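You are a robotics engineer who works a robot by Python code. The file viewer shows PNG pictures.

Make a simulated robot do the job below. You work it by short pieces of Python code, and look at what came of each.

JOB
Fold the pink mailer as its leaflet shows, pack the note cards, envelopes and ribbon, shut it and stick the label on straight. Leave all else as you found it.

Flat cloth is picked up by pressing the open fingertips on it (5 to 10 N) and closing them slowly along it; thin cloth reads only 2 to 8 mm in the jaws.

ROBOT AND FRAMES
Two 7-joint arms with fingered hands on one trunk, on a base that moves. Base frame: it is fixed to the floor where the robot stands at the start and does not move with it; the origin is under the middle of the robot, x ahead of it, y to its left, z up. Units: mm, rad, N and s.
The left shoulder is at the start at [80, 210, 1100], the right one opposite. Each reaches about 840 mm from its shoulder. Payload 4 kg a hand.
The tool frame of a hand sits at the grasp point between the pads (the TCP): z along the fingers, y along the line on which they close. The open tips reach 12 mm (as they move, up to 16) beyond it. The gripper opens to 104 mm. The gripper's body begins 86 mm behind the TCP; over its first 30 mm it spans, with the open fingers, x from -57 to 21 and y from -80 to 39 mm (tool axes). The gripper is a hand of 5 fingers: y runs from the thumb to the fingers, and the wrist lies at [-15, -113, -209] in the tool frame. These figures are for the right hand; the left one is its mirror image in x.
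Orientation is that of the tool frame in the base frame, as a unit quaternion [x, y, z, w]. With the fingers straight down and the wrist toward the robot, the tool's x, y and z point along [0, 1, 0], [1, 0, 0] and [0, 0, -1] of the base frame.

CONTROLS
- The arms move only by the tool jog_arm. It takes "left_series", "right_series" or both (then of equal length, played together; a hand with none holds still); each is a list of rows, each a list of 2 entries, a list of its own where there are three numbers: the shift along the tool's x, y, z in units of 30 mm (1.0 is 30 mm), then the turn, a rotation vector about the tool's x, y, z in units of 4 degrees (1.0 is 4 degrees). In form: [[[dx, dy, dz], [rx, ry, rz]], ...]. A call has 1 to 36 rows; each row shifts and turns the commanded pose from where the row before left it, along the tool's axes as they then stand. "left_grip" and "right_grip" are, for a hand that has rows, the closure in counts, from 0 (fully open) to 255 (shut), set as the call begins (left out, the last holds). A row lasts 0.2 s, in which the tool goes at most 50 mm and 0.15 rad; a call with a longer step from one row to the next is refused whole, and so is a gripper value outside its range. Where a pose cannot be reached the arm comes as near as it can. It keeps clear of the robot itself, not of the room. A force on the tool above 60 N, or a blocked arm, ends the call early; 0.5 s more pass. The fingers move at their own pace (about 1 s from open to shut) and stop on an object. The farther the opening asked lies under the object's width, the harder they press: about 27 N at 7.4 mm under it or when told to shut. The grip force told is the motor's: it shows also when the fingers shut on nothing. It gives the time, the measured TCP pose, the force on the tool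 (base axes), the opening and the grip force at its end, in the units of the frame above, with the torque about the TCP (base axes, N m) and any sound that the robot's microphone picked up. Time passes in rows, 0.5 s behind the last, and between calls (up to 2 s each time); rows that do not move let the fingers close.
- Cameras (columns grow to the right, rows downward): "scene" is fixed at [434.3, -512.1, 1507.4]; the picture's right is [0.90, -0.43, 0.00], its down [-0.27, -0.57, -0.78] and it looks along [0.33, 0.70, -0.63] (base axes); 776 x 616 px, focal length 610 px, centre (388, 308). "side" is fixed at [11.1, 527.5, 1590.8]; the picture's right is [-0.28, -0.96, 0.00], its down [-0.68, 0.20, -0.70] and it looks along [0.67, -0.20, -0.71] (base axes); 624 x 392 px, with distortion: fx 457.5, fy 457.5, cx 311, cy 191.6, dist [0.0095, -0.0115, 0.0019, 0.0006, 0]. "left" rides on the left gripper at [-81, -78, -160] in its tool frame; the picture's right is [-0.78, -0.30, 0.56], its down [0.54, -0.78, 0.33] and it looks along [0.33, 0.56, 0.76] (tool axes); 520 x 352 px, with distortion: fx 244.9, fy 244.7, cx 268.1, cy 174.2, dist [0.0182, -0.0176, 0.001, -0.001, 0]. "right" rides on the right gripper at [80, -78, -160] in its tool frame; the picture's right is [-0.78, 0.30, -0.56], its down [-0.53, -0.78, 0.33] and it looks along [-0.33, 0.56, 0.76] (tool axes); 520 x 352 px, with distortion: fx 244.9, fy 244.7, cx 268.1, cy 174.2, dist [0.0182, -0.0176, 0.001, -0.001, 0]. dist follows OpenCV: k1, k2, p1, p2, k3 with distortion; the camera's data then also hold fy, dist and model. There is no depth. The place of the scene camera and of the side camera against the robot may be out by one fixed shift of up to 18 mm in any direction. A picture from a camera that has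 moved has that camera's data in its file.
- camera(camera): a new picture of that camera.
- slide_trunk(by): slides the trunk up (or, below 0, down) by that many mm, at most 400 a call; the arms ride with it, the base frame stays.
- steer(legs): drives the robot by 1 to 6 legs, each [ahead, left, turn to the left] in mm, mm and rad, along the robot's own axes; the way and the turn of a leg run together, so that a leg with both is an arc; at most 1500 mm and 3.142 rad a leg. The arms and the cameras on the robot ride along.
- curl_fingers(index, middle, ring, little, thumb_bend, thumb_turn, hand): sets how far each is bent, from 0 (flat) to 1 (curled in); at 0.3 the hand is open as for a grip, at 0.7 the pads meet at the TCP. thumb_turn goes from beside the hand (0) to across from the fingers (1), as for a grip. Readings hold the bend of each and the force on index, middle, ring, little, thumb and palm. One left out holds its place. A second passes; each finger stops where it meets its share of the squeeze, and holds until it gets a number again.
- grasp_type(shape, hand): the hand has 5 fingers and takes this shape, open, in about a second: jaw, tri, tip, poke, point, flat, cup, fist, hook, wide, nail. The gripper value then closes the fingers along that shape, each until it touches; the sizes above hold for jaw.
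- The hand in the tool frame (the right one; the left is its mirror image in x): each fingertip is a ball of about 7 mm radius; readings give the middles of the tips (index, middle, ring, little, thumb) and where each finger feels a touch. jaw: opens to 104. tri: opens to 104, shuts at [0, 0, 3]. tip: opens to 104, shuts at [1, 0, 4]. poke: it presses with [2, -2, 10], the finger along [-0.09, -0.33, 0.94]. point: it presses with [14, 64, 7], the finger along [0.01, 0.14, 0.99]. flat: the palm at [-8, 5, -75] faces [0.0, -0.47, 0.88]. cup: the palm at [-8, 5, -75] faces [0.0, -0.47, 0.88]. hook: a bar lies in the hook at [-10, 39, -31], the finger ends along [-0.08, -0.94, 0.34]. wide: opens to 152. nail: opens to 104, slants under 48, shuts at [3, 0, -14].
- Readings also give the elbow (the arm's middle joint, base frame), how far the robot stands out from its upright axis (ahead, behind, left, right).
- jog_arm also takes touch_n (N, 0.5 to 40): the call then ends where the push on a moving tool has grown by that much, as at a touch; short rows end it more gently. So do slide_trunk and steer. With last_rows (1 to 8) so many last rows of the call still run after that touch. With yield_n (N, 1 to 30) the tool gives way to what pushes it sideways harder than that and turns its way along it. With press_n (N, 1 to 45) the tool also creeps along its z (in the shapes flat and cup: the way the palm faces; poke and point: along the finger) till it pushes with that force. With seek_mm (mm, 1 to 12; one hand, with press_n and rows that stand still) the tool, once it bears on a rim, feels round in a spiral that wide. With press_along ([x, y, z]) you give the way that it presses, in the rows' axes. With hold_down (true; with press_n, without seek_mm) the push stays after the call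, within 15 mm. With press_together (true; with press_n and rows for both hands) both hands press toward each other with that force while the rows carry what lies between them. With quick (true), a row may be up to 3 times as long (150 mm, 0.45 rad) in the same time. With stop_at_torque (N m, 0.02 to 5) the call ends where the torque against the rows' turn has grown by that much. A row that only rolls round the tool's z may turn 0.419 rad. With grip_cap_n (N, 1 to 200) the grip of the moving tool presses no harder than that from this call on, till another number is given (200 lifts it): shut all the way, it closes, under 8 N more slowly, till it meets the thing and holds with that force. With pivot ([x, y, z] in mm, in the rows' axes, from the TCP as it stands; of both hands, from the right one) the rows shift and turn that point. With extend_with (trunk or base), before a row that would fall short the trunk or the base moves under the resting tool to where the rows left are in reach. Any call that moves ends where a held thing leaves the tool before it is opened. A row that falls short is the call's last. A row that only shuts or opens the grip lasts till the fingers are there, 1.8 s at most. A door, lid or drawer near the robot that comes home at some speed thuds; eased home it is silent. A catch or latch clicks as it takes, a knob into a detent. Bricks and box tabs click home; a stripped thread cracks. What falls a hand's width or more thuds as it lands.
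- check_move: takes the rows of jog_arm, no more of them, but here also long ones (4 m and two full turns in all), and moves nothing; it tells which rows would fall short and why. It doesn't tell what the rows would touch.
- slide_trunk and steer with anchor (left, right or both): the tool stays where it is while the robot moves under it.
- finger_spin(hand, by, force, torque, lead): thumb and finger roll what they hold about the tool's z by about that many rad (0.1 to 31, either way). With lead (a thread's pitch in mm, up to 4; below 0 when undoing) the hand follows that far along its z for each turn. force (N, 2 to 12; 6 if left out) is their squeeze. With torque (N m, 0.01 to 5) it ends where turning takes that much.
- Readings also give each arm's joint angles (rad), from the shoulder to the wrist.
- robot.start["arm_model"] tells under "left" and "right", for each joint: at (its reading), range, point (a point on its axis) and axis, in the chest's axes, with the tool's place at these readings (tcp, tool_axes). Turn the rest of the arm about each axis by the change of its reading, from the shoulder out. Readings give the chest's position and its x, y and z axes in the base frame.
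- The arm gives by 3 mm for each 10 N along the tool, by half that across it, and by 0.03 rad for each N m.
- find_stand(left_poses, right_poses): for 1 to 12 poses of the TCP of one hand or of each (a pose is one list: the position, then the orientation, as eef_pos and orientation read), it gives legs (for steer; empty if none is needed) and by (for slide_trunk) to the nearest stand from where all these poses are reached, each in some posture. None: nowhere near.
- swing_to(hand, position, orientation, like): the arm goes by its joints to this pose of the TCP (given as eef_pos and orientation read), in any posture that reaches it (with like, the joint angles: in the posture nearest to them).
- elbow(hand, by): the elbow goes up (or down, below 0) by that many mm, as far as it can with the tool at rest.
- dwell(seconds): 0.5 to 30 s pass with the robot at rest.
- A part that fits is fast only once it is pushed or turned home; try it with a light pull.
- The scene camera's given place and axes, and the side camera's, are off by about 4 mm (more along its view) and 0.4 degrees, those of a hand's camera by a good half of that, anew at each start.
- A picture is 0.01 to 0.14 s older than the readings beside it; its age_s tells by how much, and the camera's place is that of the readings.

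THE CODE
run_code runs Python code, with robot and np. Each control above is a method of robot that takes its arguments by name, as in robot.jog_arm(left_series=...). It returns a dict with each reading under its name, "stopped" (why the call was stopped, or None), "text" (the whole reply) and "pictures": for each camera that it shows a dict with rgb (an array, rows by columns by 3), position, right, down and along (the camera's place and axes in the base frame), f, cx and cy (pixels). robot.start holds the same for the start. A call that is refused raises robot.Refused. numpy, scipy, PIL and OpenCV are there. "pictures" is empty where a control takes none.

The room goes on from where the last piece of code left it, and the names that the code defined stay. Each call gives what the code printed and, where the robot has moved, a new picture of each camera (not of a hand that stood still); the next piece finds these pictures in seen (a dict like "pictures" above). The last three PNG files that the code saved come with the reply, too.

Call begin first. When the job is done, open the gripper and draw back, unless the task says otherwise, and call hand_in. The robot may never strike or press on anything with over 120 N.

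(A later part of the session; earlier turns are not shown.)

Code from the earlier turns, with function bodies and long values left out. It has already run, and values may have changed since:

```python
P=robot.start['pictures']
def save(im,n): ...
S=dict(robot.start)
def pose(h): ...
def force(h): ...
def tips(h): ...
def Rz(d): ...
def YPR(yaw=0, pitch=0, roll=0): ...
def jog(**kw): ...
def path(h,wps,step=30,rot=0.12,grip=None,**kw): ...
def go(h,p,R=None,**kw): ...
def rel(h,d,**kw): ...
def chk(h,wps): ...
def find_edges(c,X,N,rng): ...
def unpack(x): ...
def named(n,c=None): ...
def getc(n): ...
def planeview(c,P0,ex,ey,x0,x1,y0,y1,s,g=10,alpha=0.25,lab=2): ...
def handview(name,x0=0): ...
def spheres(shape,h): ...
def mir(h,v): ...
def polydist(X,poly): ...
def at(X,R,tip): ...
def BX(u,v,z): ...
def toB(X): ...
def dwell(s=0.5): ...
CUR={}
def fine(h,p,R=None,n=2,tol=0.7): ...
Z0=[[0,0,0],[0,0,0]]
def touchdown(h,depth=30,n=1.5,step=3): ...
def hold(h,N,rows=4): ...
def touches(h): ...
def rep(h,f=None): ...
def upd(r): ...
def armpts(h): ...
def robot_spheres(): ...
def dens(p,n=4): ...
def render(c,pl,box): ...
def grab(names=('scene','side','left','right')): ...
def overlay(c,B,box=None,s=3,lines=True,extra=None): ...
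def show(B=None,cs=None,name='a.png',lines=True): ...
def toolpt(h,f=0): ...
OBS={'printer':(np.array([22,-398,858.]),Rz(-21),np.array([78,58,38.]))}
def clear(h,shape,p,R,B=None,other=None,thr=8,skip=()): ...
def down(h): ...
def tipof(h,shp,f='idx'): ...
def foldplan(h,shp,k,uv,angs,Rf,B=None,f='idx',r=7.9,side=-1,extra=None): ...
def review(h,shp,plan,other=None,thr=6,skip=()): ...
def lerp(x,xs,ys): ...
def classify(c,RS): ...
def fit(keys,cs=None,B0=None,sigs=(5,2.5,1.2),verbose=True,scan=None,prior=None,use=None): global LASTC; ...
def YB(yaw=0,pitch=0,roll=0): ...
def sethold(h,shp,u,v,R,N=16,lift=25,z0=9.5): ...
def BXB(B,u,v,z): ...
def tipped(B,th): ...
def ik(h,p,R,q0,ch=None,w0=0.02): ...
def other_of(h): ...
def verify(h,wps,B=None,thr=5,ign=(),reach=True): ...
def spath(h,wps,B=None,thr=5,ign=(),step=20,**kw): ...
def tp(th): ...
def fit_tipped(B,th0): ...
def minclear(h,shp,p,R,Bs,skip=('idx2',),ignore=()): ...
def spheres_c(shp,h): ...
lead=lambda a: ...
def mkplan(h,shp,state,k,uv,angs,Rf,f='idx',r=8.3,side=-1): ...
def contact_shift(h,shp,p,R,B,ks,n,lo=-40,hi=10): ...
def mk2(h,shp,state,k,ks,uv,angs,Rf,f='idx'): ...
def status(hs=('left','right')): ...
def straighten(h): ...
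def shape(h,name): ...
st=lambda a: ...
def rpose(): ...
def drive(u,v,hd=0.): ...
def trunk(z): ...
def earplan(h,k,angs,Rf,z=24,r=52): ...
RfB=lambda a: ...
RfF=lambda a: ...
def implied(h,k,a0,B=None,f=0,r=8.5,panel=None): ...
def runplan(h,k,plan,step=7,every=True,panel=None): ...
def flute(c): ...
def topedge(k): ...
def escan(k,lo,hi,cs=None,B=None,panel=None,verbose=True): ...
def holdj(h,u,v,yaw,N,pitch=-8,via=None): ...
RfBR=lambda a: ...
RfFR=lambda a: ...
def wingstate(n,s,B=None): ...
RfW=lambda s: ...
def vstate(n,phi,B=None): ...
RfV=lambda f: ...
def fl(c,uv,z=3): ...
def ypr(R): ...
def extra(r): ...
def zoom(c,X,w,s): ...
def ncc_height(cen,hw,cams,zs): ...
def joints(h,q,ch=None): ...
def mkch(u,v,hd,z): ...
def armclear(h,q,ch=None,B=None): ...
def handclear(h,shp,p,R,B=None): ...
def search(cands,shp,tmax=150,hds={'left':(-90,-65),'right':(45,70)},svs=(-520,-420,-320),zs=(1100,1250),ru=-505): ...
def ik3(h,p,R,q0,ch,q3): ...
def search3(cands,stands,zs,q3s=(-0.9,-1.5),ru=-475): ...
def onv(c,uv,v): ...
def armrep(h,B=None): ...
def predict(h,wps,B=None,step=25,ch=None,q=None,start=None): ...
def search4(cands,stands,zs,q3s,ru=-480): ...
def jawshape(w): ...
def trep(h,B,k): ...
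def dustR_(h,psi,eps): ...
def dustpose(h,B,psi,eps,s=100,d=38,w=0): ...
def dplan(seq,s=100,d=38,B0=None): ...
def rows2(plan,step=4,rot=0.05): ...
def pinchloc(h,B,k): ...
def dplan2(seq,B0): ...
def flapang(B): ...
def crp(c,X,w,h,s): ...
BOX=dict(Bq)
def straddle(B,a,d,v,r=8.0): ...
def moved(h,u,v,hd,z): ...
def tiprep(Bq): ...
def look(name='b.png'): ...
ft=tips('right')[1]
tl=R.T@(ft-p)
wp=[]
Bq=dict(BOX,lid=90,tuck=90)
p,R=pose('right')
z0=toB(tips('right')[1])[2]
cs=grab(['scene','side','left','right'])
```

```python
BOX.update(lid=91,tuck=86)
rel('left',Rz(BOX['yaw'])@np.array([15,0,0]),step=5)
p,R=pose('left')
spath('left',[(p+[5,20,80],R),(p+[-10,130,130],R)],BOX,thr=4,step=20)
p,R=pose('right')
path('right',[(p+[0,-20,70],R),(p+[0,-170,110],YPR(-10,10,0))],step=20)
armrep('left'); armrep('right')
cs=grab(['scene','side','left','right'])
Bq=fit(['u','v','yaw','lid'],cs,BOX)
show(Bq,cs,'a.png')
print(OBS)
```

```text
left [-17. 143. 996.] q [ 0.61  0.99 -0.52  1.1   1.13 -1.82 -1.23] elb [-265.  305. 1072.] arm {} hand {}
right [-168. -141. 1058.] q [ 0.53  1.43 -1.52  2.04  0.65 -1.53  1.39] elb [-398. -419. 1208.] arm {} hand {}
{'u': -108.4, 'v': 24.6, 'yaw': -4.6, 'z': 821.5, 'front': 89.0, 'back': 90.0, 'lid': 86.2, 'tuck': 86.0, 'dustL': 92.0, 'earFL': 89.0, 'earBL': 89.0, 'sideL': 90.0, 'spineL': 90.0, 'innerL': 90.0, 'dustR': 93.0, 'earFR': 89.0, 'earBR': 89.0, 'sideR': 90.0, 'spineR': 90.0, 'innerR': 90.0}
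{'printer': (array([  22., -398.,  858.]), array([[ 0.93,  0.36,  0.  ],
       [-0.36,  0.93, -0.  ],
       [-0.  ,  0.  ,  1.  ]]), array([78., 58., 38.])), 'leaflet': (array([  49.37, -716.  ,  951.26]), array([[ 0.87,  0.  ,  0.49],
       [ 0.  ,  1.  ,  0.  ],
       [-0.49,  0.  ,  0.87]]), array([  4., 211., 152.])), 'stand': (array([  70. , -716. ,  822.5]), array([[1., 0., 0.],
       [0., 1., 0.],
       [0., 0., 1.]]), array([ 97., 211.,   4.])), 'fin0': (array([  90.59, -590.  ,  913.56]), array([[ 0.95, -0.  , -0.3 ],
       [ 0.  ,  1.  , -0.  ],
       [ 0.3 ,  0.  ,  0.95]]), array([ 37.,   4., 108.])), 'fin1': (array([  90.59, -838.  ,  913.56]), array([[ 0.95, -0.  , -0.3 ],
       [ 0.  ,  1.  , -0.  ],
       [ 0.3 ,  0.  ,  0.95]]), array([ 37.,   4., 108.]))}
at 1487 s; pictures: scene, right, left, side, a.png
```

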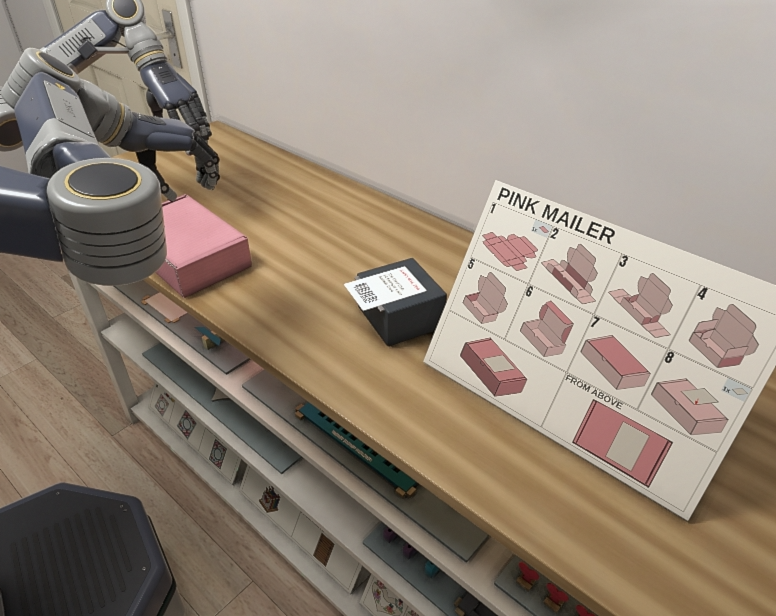

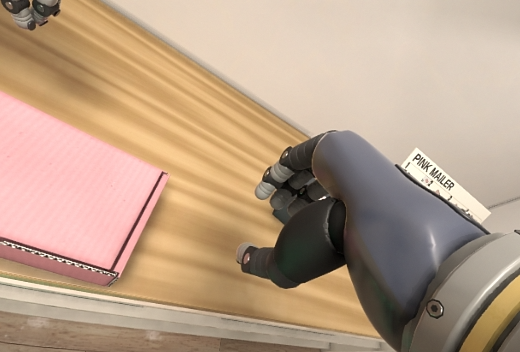

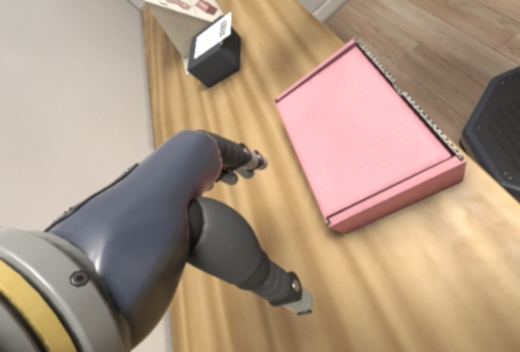

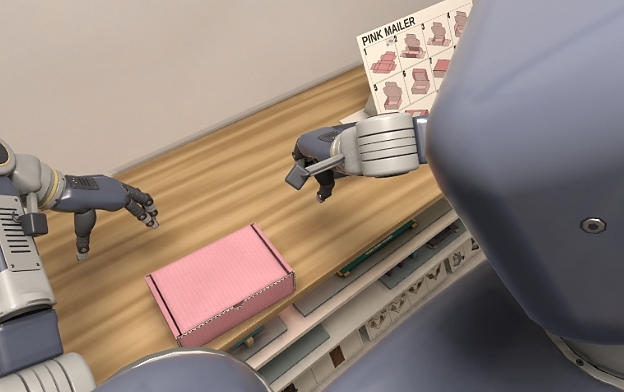

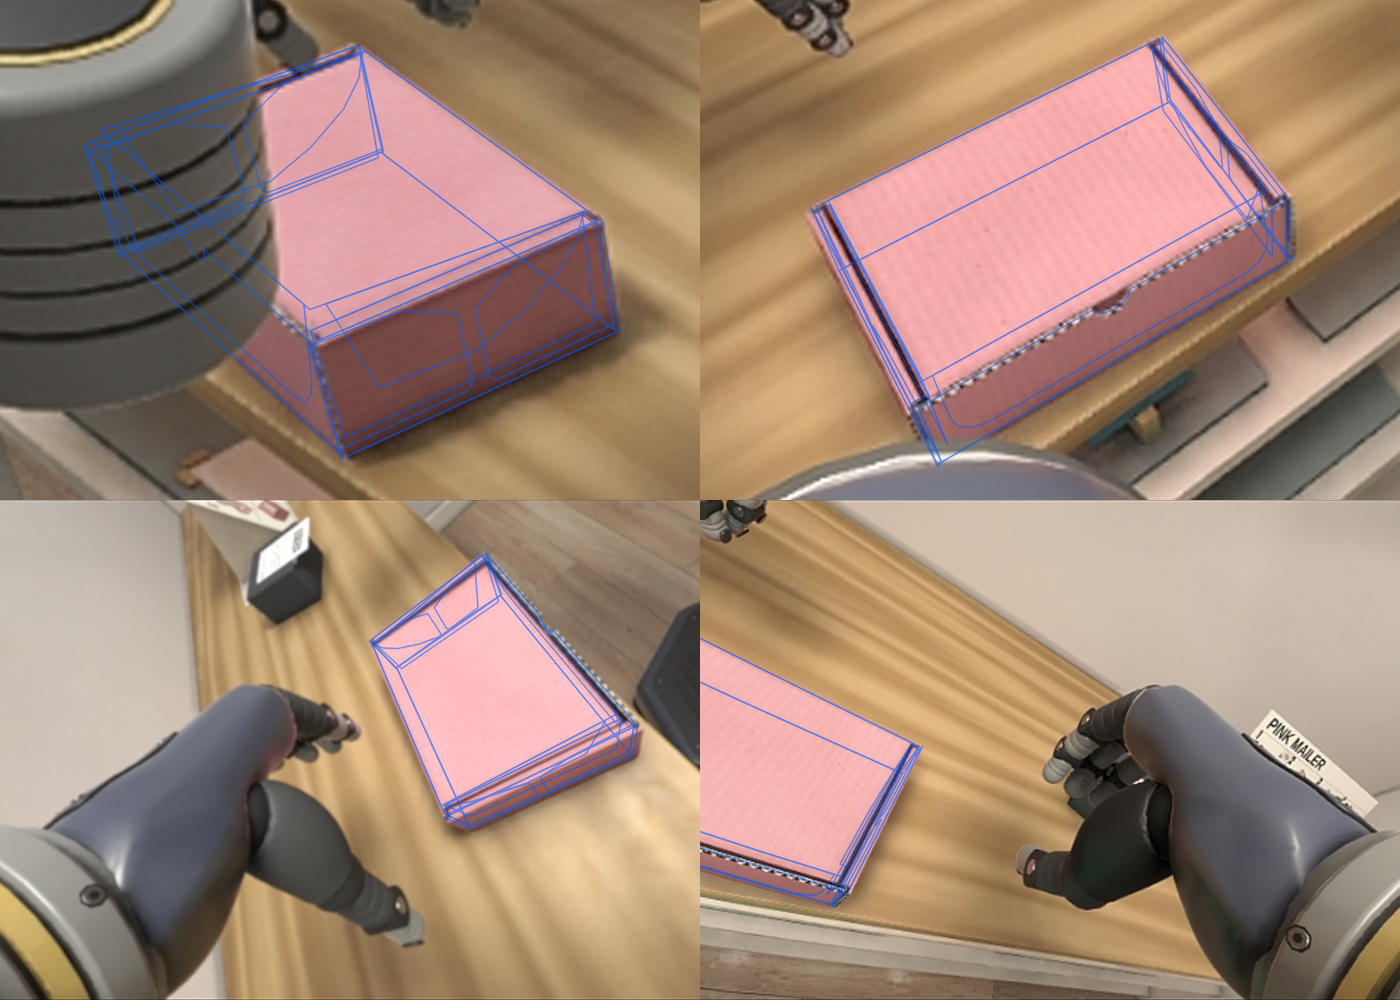

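```python
BOX.update(u=-107.6,v=25.5,yaw=-4.7,lid=91,tuck=86)
LC=np.array([[-33,-337,894],[-62,-408,895],[45,-449,895],[73,-378,897.]])
ne=(LC[0]+LC[1])/2; dl=((LC[2]+LC[3])/2-ne); dl[2]=0; dl/=np.linalg.norm(dl); lyaw=np.degrees(np.arctan2(dl[1],dl[0])); print(ne,lyaw)
for pit in (55,60,65,70,75):
    R=YPR(lyaw,pit,0); p=ne+dl*8
    print(pit,clear('right','jaw30',p,R,None,None,thr=30),handclear('right','jaw30',p,R))
R=YPR(lyaw,65,0); p=ne+dl*8
Rp=YB(0,65,0); pp=BX(-45,-19,90)
for (u,v,hd,z) in ((-760,-130,-10,1150),(-760,-60,-10,1200),(-720,-30,-15,1200),(-700,0,-20,1250)):
    ch=mkch(u,v,hd,z); print(u,v,hd,z)
    predict('right',[(p-dl*80+[0,0,60],R),(p,R),(p+[0,0,60],R),(pp+[0,0,60],Rp),(pp,Rp)],ch=ch,start=moved('right',u,v,hd,z))
sc=getc('scene'); sd=P['side'] if isinstance(P,dict) else None
save(np.hstack([crp(sc,ne+dl*55,70,60,5),crp(cs[2],ne+dl*55,70,60,5)]),'a.png')
```

```text
[ -47.5 -372.5  894.5] -21.05553423323033
55 {'printer': ('thb2', -8.0)} {'printer': -8.0, 'leaflet': 105.8, 'stand': 125.6, 'fin0': 188.9, 'fin1': 422.0, 'wall': 351.0, 'table': 41.3, 'tiptable': 46.0}
60 {'printer': ('thb2', -8.0)} {'printer': -8.0, 'leaflet': 107.2, 'stand': 126.9, 'fin0': 190.7, 'fin1': 423.3, 'wall': 352.4, 'table': 20.6, 'tiptable': 45.1}
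65 {'table': ('flange', 25.7), 'printer': ('thb2', -8.0)} {'printer': -8.0, 'leaflet': 108.7, 'stand': 128.2, 'fin0': 192.5, 'fin1': 424.7, 'wall': 353.8, 'table': -0.1, 'tiptable': 44.3}
70 {'table': ('flange', 8.3), 'printer': ('thb2', -8.1)} {'printer': -8.1, 'leaflet': 110.2, 'stand': 129.1, 'fin0': 194.4, 'fin1': 426.0, 'wall': 355.3, 'table': -20.7, 'tiptable': 43.7}
75 {'table': ('flange', -8.9), 'printer': ('thb2', -8.2)} {'printer': -8.2, 'leaflet': 111.7, 'stand': 129.8, 'fin0': 196.3, 'fin1': 427.4, 'wall': 357.0, 'table': -41.1, 'tiptable': 41.8}
-760 -130 -10 1150
pred {'err': -0.0, 'h_printer': -8.0, 'h_table': -0.1, 'h_tiptable': 41.6} q [-0.64  1.04 -1.52  0.67 -0.69 -1.38  2.01] elb [-479. -254.  999.]
-760 -60 -10 1200
pred {'err': -0.0, 'h_printer': -8.0, 'h_table': -0.1, 'h_tiptable': 41.6} q [-0.42  0.88 -1.52  0.8  -0.89 -1.36  2.07] elb [-490. -246. 1009.]
-720 -30 -15 1200
pred {'err': -0.0, 'h_printer': -8.0, 'h_table': -0.1, 'h_tiptable': 41.6} q [-0.35  0.8  -1.52  0.99 -1.01 -1.37  1.99] elb [-484. -256.  990.]
-700 0 -20 1250
pred {'err': -0.0, 'margin': 34, 'h_printer': -8.0, 'h_table': -0.1, 'h_tiptable': 41.6} q [-0.41  0.71 -1.52  0.87 -1.12 -1.33  2.13] elb [-503. -235. 1022.]
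at 1487 s; pictures: a.png
```

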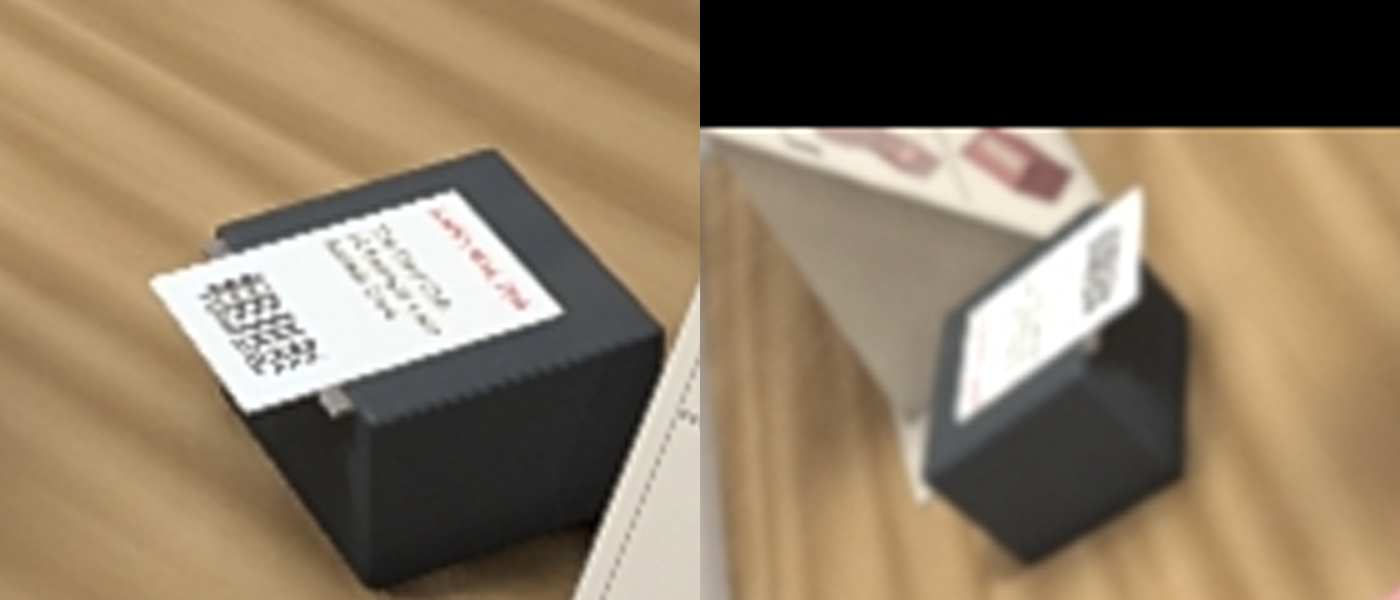

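```python
rel('left',[0,80,50],step=20)
drive(-715,-35,-15); trunk(1200)
R=YPR(lyaw,57,0); p=ne+dl*10
w=[(p-dl*110+[0,0,90],R),(p-dl*70+[0,0,25],R)]
print(verify('right',w,BOX,thr=10)); predict('right',w)
```

```text
robot (array([-716.81,  -34.44]), np.float64(-14.665069765733886))
True
pred {'err': -0.0} q [ 0.67  0.69 -1.52  1.33 -1.11 -0.85  1.84] elb [-593. -423.  968.]
at 1491 s; pictures: scene, right, left, side
```

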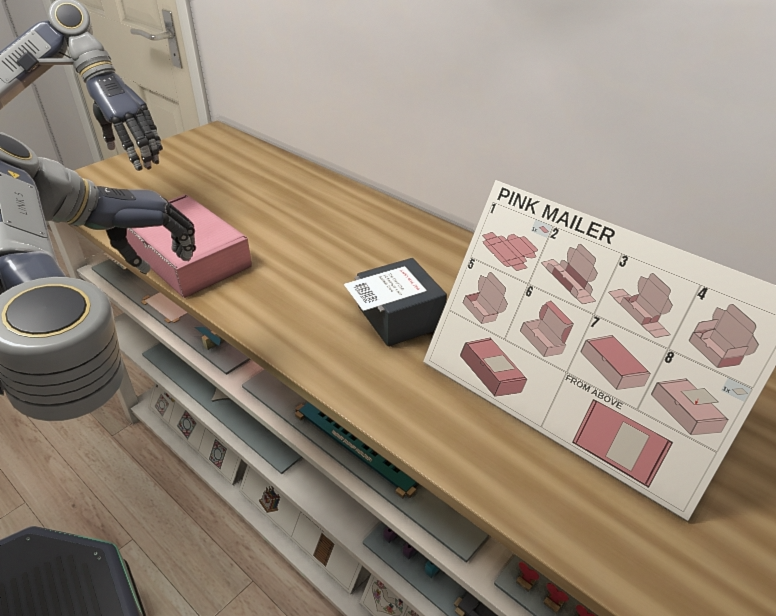

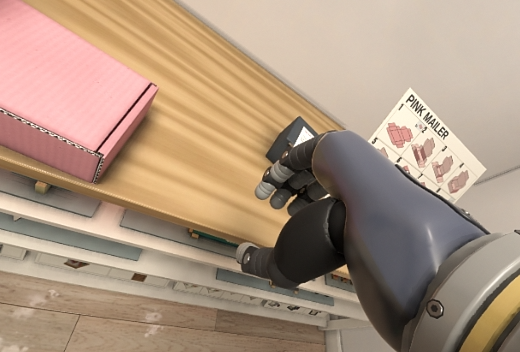

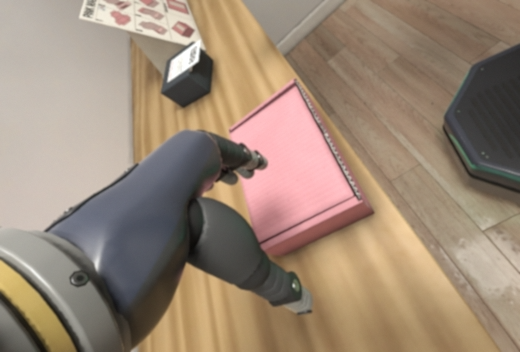

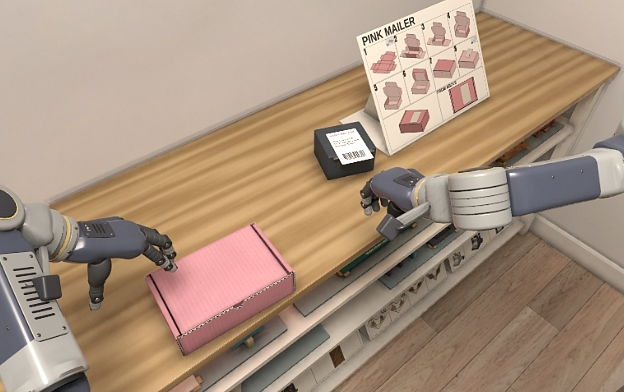

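```python
scs=[getc('scene') for _ in range(6)]
sc=dict(scs[0]); sc['rgb']=np.mean([c['rgb'].astype(np.float32) for c in scs],0).round().astype(np.uint8)
c0,Ro,hs=OBS['leaflet']
im=planeview(sc,c0-Ro[:,0]*0,[0,-1,0],-Ro[:,2],-215,215,-10,155,3.2,g=0)
im2=planeview(sc,c0,[0,-1,0],-Ro[:,2],0,215,50,155,6.4,g=0)
save(np.vstack([im[:,:1376],im2[:,:1376]]),'a.png')
```

```text
at 1491 s; pictures: a.png
```

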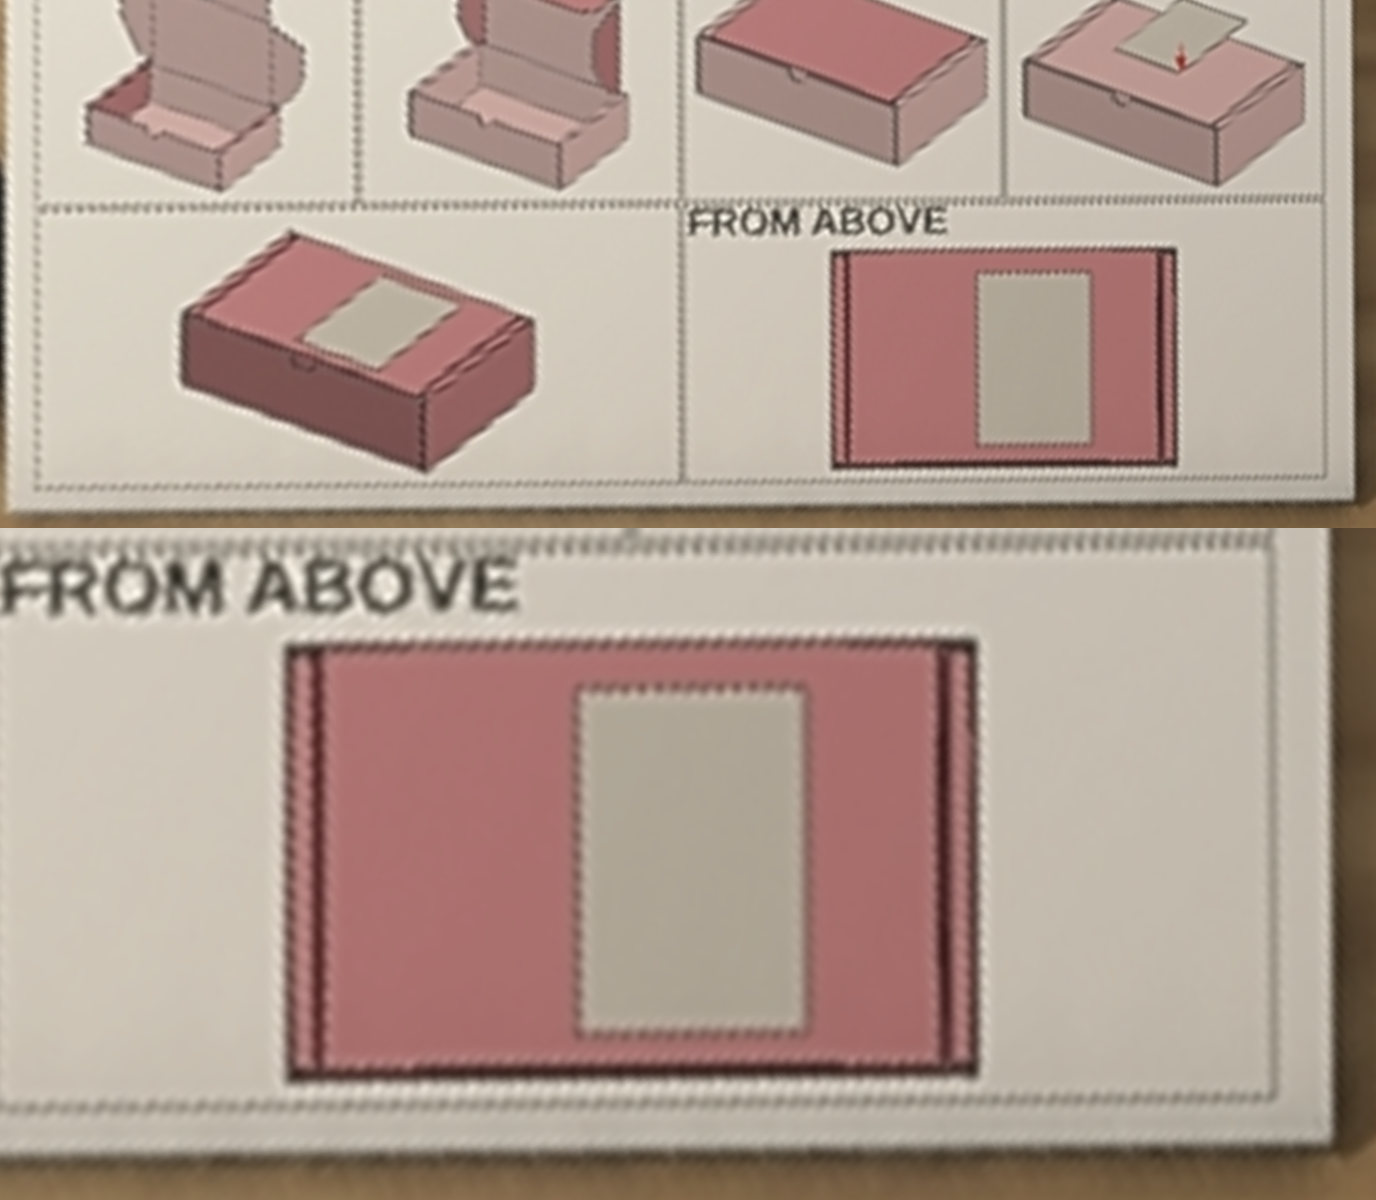

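```python
path('right',w[:1],step=22,rot=0.1,grip=180); CUR['right']='jaw30'
c1=getc('right')
path('right',w[1:],step=15,rot=0.1); armrep('right')
c2=getc('right'); sd=getc('side'); cl=getc('left')
def labview(c,z=895,s=4): return planeview(c,np.array([ne[0],ne[1],z]),Rz(lyaw)@[0,-1,0],Rz(lyaw)@[-1,0,0],-80,80,-135,25,s)
save(np.vstack([np.hstack([labview(c1),labview(c2)]),np.hstack([labview(sc),labview(sd)])]),'a.png')
save(crp(c2,ne+dl*25,110,90,6),'b.png')
```

```text
right [-103. -350.  919.] q [ 0.58  1.1  -2.    1.34 -0.73 -1.18  2.13] elb [-523. -472. 1070.] arm {} hand {}
at 1496 s; pictures: scene, right, side, a.png, b.png
```

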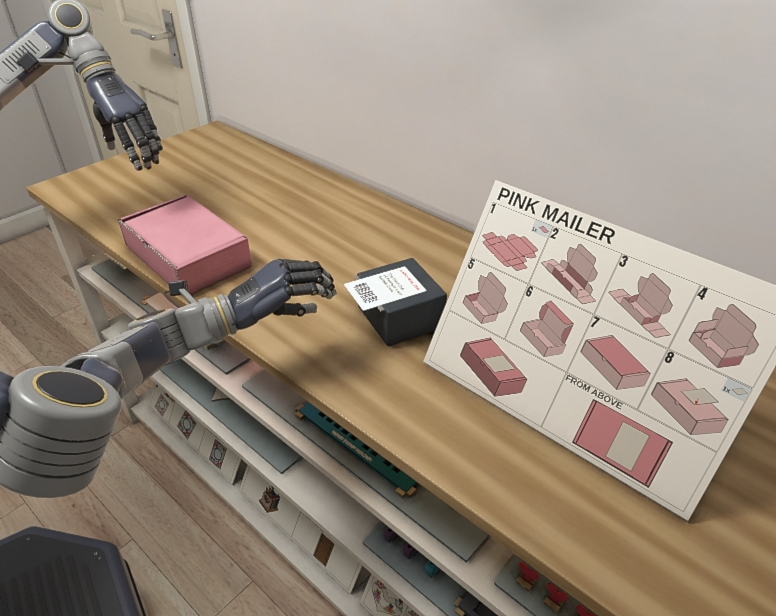

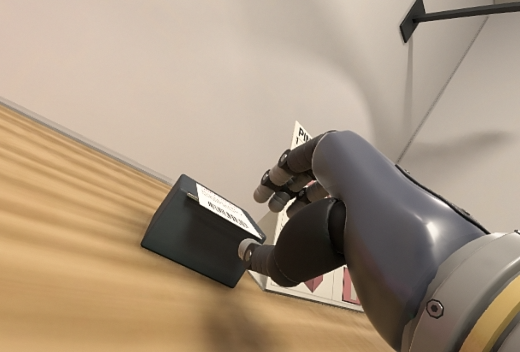

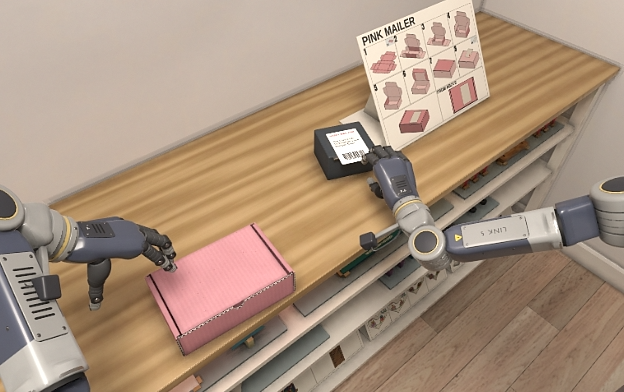

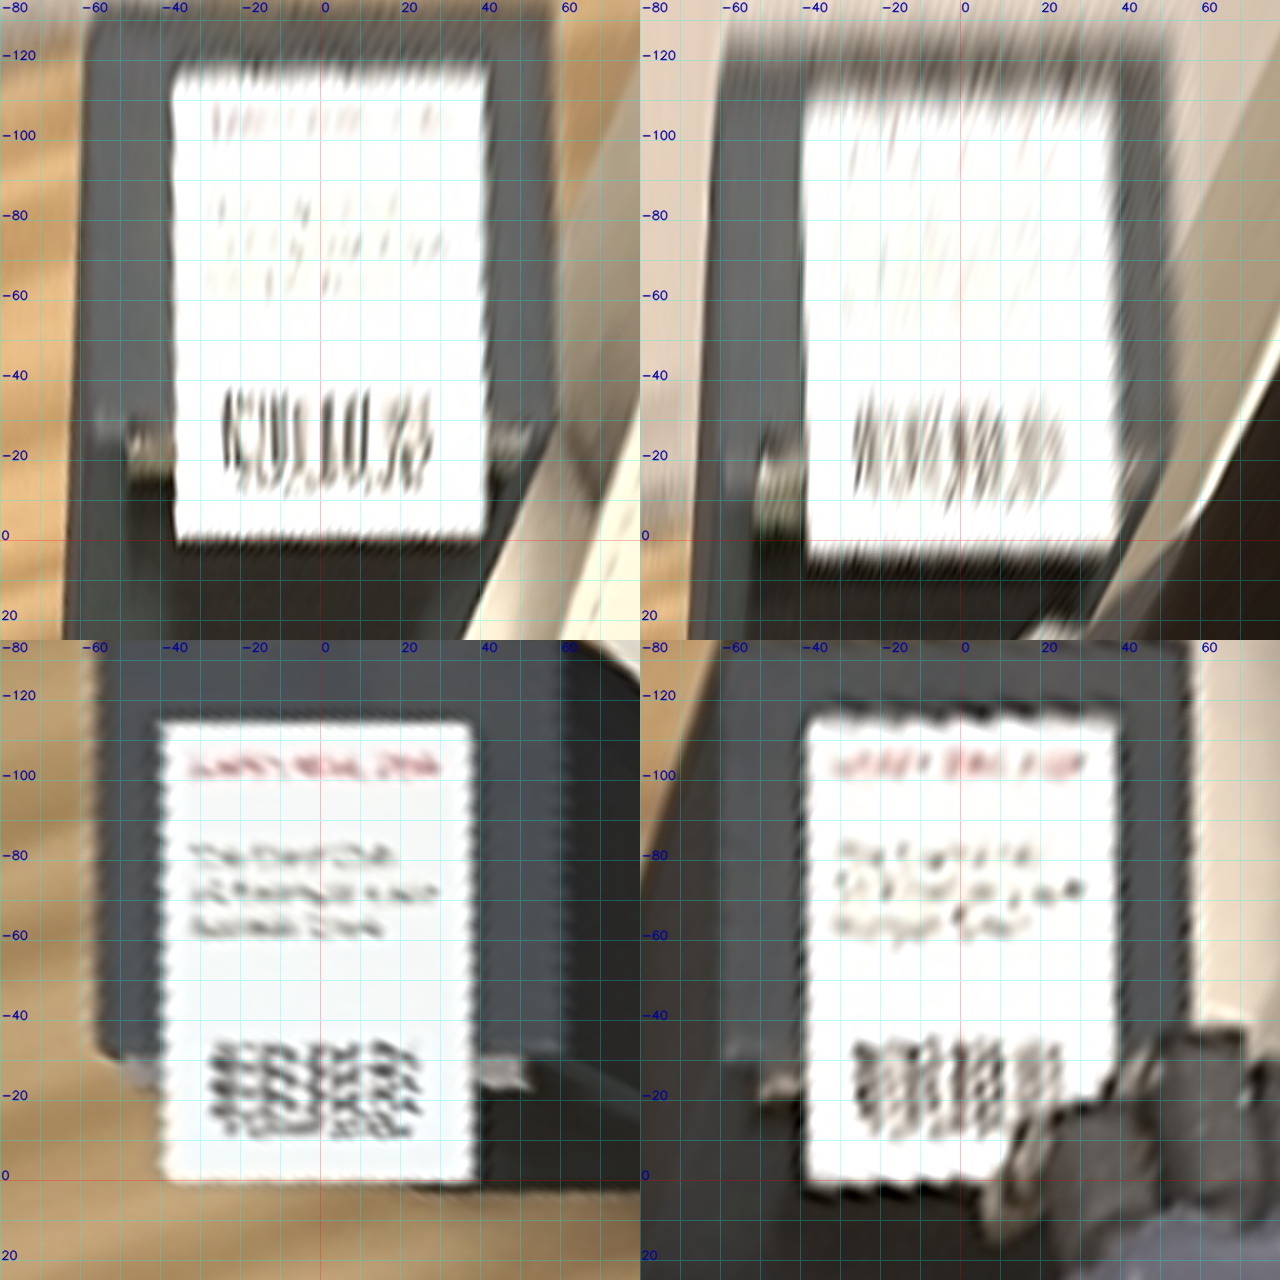

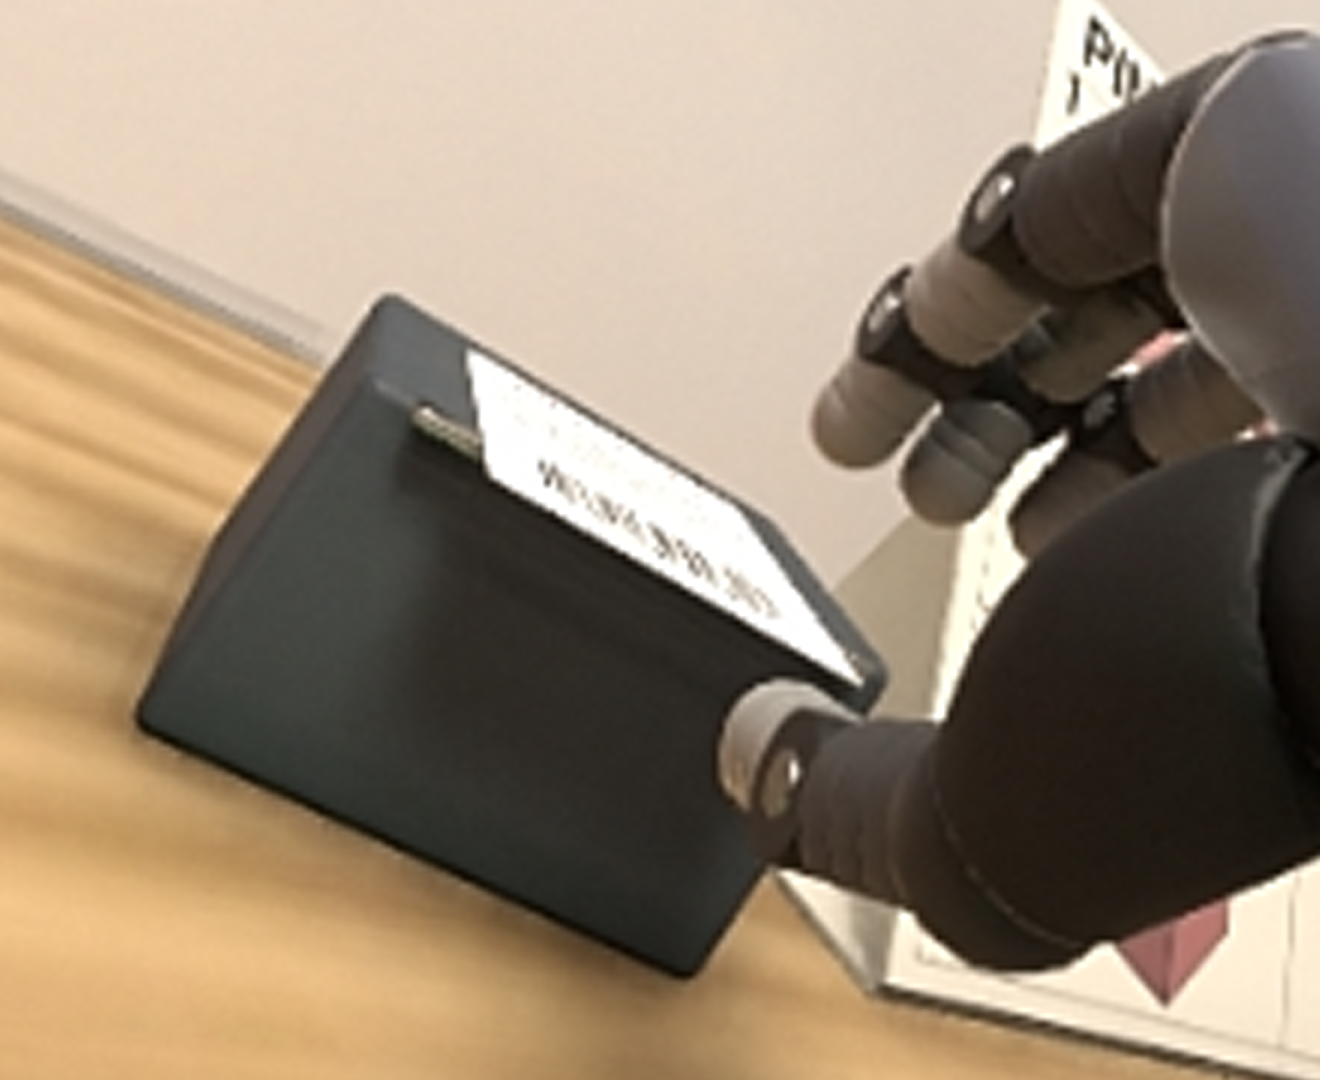

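```python
R=YPR(lyaw,57,0); pL=np.array([ne[0],ne[1],896.5])+dl*12.5
print(handclear('right','jaw30',pL,R)); predict('right',[(pL-dl*35,R),(pL,R)])
path('right',[(pL-dl*35,R),(pL,R)],step=6,touch_n=4)
go('right',pL,R,step=3)
def lrep():
    t=tips('right'); Q=Rz(-lyaw); o=np.array([ne[0],ne[1],894.5])
    print([ (Q@(t[i]-o)).round(1).tolist() for i in (0,1,2,4)],'F',force('right').round(1),S['right_finger forces'],'w',S['right_gripper_width'])
lrep(); armrep('right')
c2=getc('right'); sc=getc('scene')
save(np.hstack([crp(c2,pL,70,60,5),crp(sc,pL,70,60,5)]),'b.png')
```

```text
{'printer': -8.0, 'leaflet': 103.7, 'stand': 126.0, 'fin0': 185.9, 'fin1': 419.9, 'wall': 347.4, 'table': 35.1, 'tiptable': 47.6}
pred {'err': -0.0, 'h_printer': -8.0, 'h_table': 35.1} q [ 0.37  1.13 -2.    0.94 -0.68 -1.02  2.34] elb [-479. -435. 1079.]
[[27.9, 6.9, 18.1], [28.1, -9.9, 17.4], [24.7, -27.2, 20.4], [3.0, 0.5, -19.9]] F [0.8 1.1 0.3] [0.0, 0.0, 0.0, 0.0, 0.0, 0.1] w 30.2
right [ -36. -376.  896.] q [ 0.4   1.09 -1.93  0.96 -0.75 -1.    2.3 ] elb [-489. -439. 1067.] arm {} hand {'printer': -8.0, 'table': 34.2, 'tiptable': 47.2}
at 1500 s; pictures: scene, right, side, b.png
```

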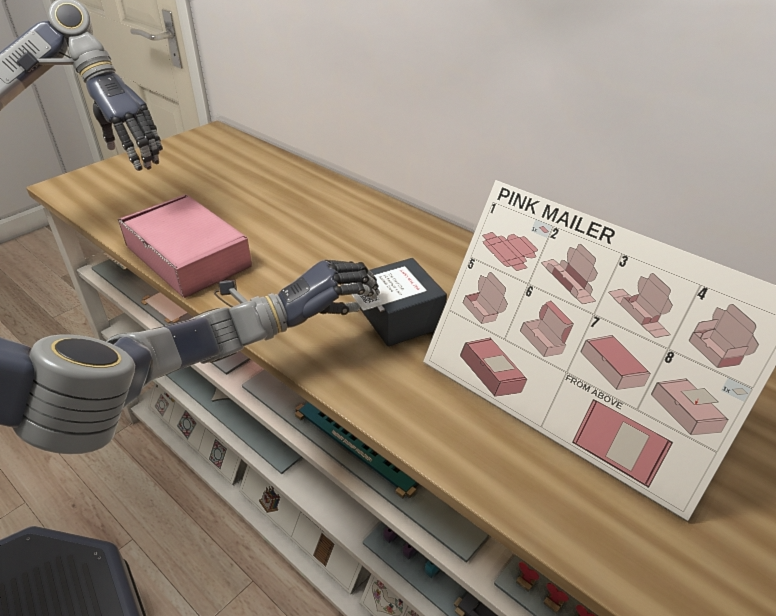

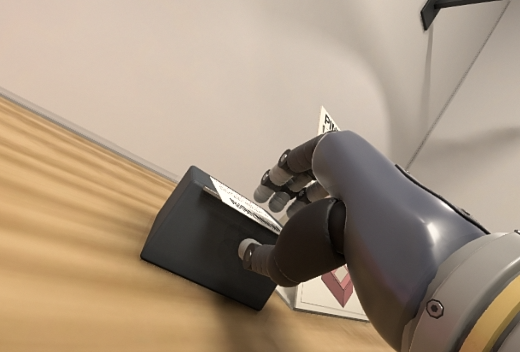

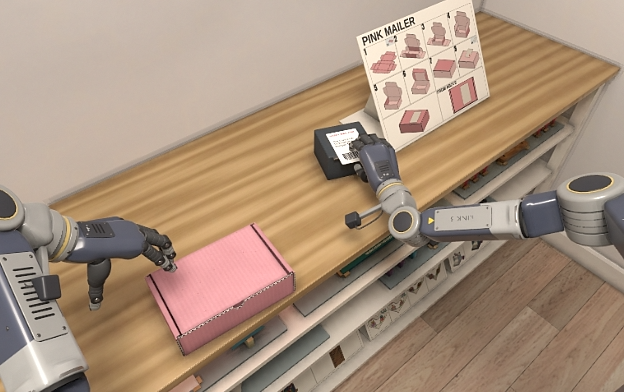

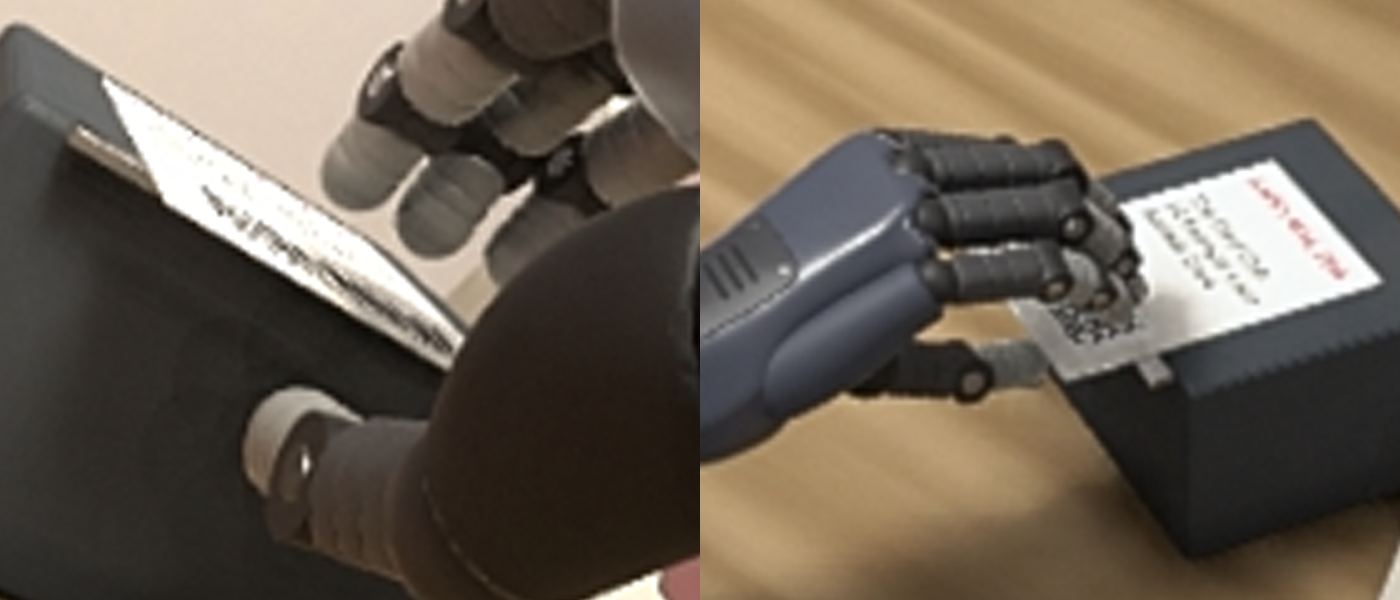

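```python
jog(right_series=[Z0]*3,right_grip=222); lrep()
jog(right_series=[Z0]*6,right_grip=255,grip_cap_n=7); lrep()
dwell(1.0); lrep(); print(S.get('right_touch'))
CUR['right']='jaw3'
c2=getc('right'); sc=getc('scene')
save(np.hstack([crp(c2,pL,70,60,5),crp(sc,pL,70,60,5)]),'b.png')
```

```text
[[24.0, 7.0, 12.0], [23.1, -11.4, 11.4], [21.0, -27.5, 14.6], [7.5, 1.5, -13.3]] F [-0.2  0.7 -0.6] [0.1, 0.0, 0.1, 0.0, 0.0, 0.0] w 12.6
[[19.8, 6.7, 6.4], [19.8, -10.0, 6.4], [16.9, -26.9, 5.9], [9.4, 0.9, -5.8]] F [ 0.1 -0.   2.4] [3.2, 2.7, 2.3, 0.0, 6.2, 0.1] w 3.2
[[19.8, 6.7, 6.4], [19.8, -10.0, 6.4], [16.9, -26.9, 5.9], [9.4, 0.9, -5.8]] F [-0.9 -0.6  2.2] [3.2, 2.7, 2.3, 0.1, 6.1, 0.0] w 3.2
[[5.8, 2.7, 7.7], [-12.8, 5.3, 10.0], [-27.8, 2.3, 4.7], None, [1.3, -7.5, -8.0]]
at 1505 s; pictures: scene, right, side, b.png
```

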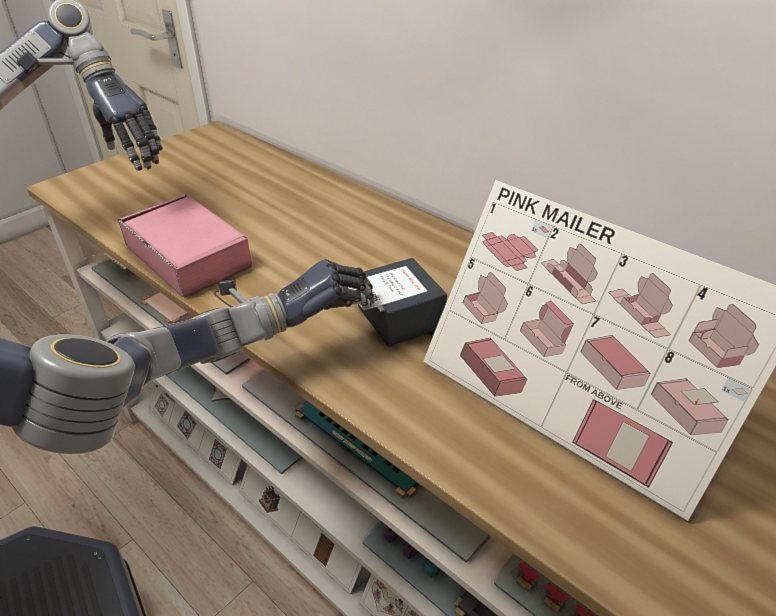

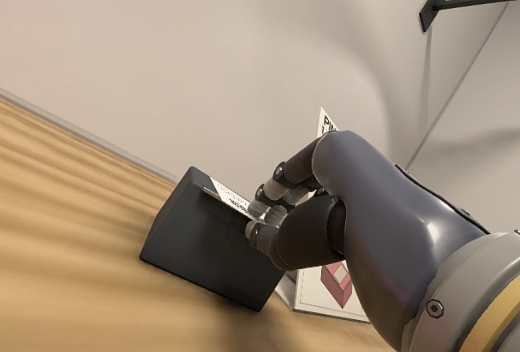

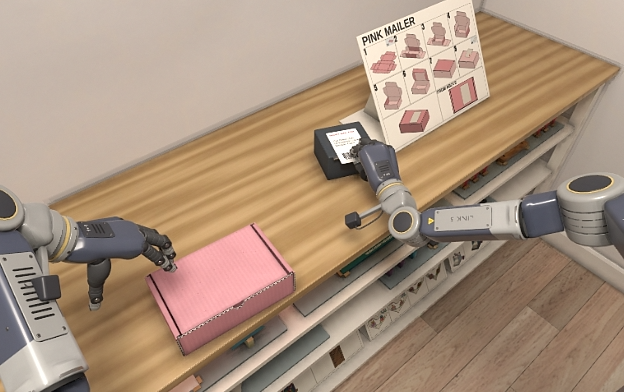

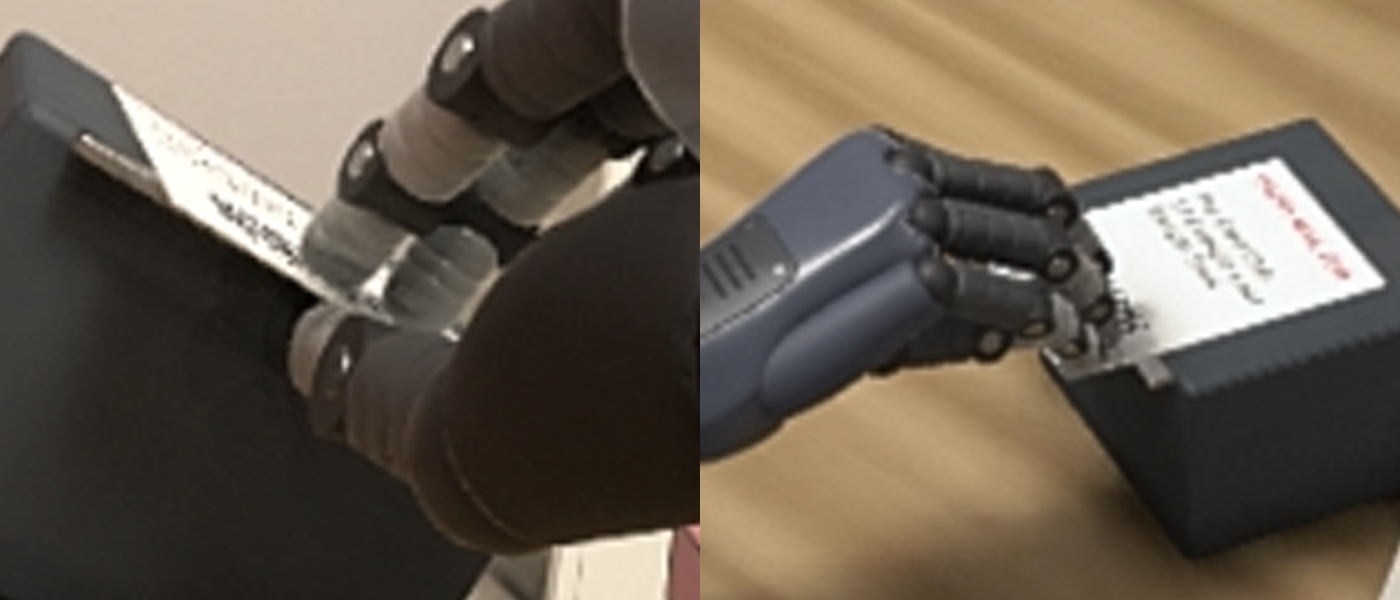

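```python
p,R=pose('right')
for dz in (4,10,20):
    r=go('right',p+[0,0,dz],R,step=2); lrep(); print(S.get('right_touch'))
    if r['stopped']: break
c2=getc('right'); sc=getc('scene'); sd=getc('side'); cl=getc('left')
X=pL+dl*35
save(np.vstack([np.hstack([crp(c2,X,70,50,5),crp(sc,X,70,50,5)]),np.hstack([crp(sd,X,50,36,7)[:500],crp(cl,X,50,36,7)[:500]])]),'b.png')
```

```text
[[20.3, 7.4, 9.3], [20.1, -9.5, 9.8], [17.3, -26.4, 9.3], [11.5, 0.6, -3.1]] F [-0.3  0.7  1.7] [3.0, 1.3, 1.4, 0.0, 5.0, 0.0] w 2.7
[[6.0, 3.1, 7.1], [-10.6, 2.3, 7.8], [-27.6, -0.5, 4.2], None, [-0.5, -7.1, -9.2]]
[[19.5, 5.9, 17.0], [19.4, -11.9, 17.3], [16.5, -27.9, 17.0], [9.5, -1.2, 6.0]] F [-0.1  0.   0. ] [3.4, 2.1, 1.6, 0.0, 6.0, 0.0] w 1.7
[[6.1, 2.9, 5.8], [-8.8, 3.2, 8.5], [-26.5, -0.1, 2.9], None, [0.1, -6.7, -7.8]]
[[21.3, 7.4, 25.2], [19.6, -9.6, 24.8], [16.7, -25.7, 24.2], [11.2, 0.2, 14.2]] F [0.2 0.1 1.1] [3.1, 1.4, 1.0, 0.1, 5.0, 0.0] w 1.7
[[6.6, 1.7, 5.9], [-10.3, 0.5, 5.2], [-27.5, -0.7, 3.7], None, [-0.3, -5.1, -5.3]]
at 1508 s; pictures: scene, right, side, b.png
```

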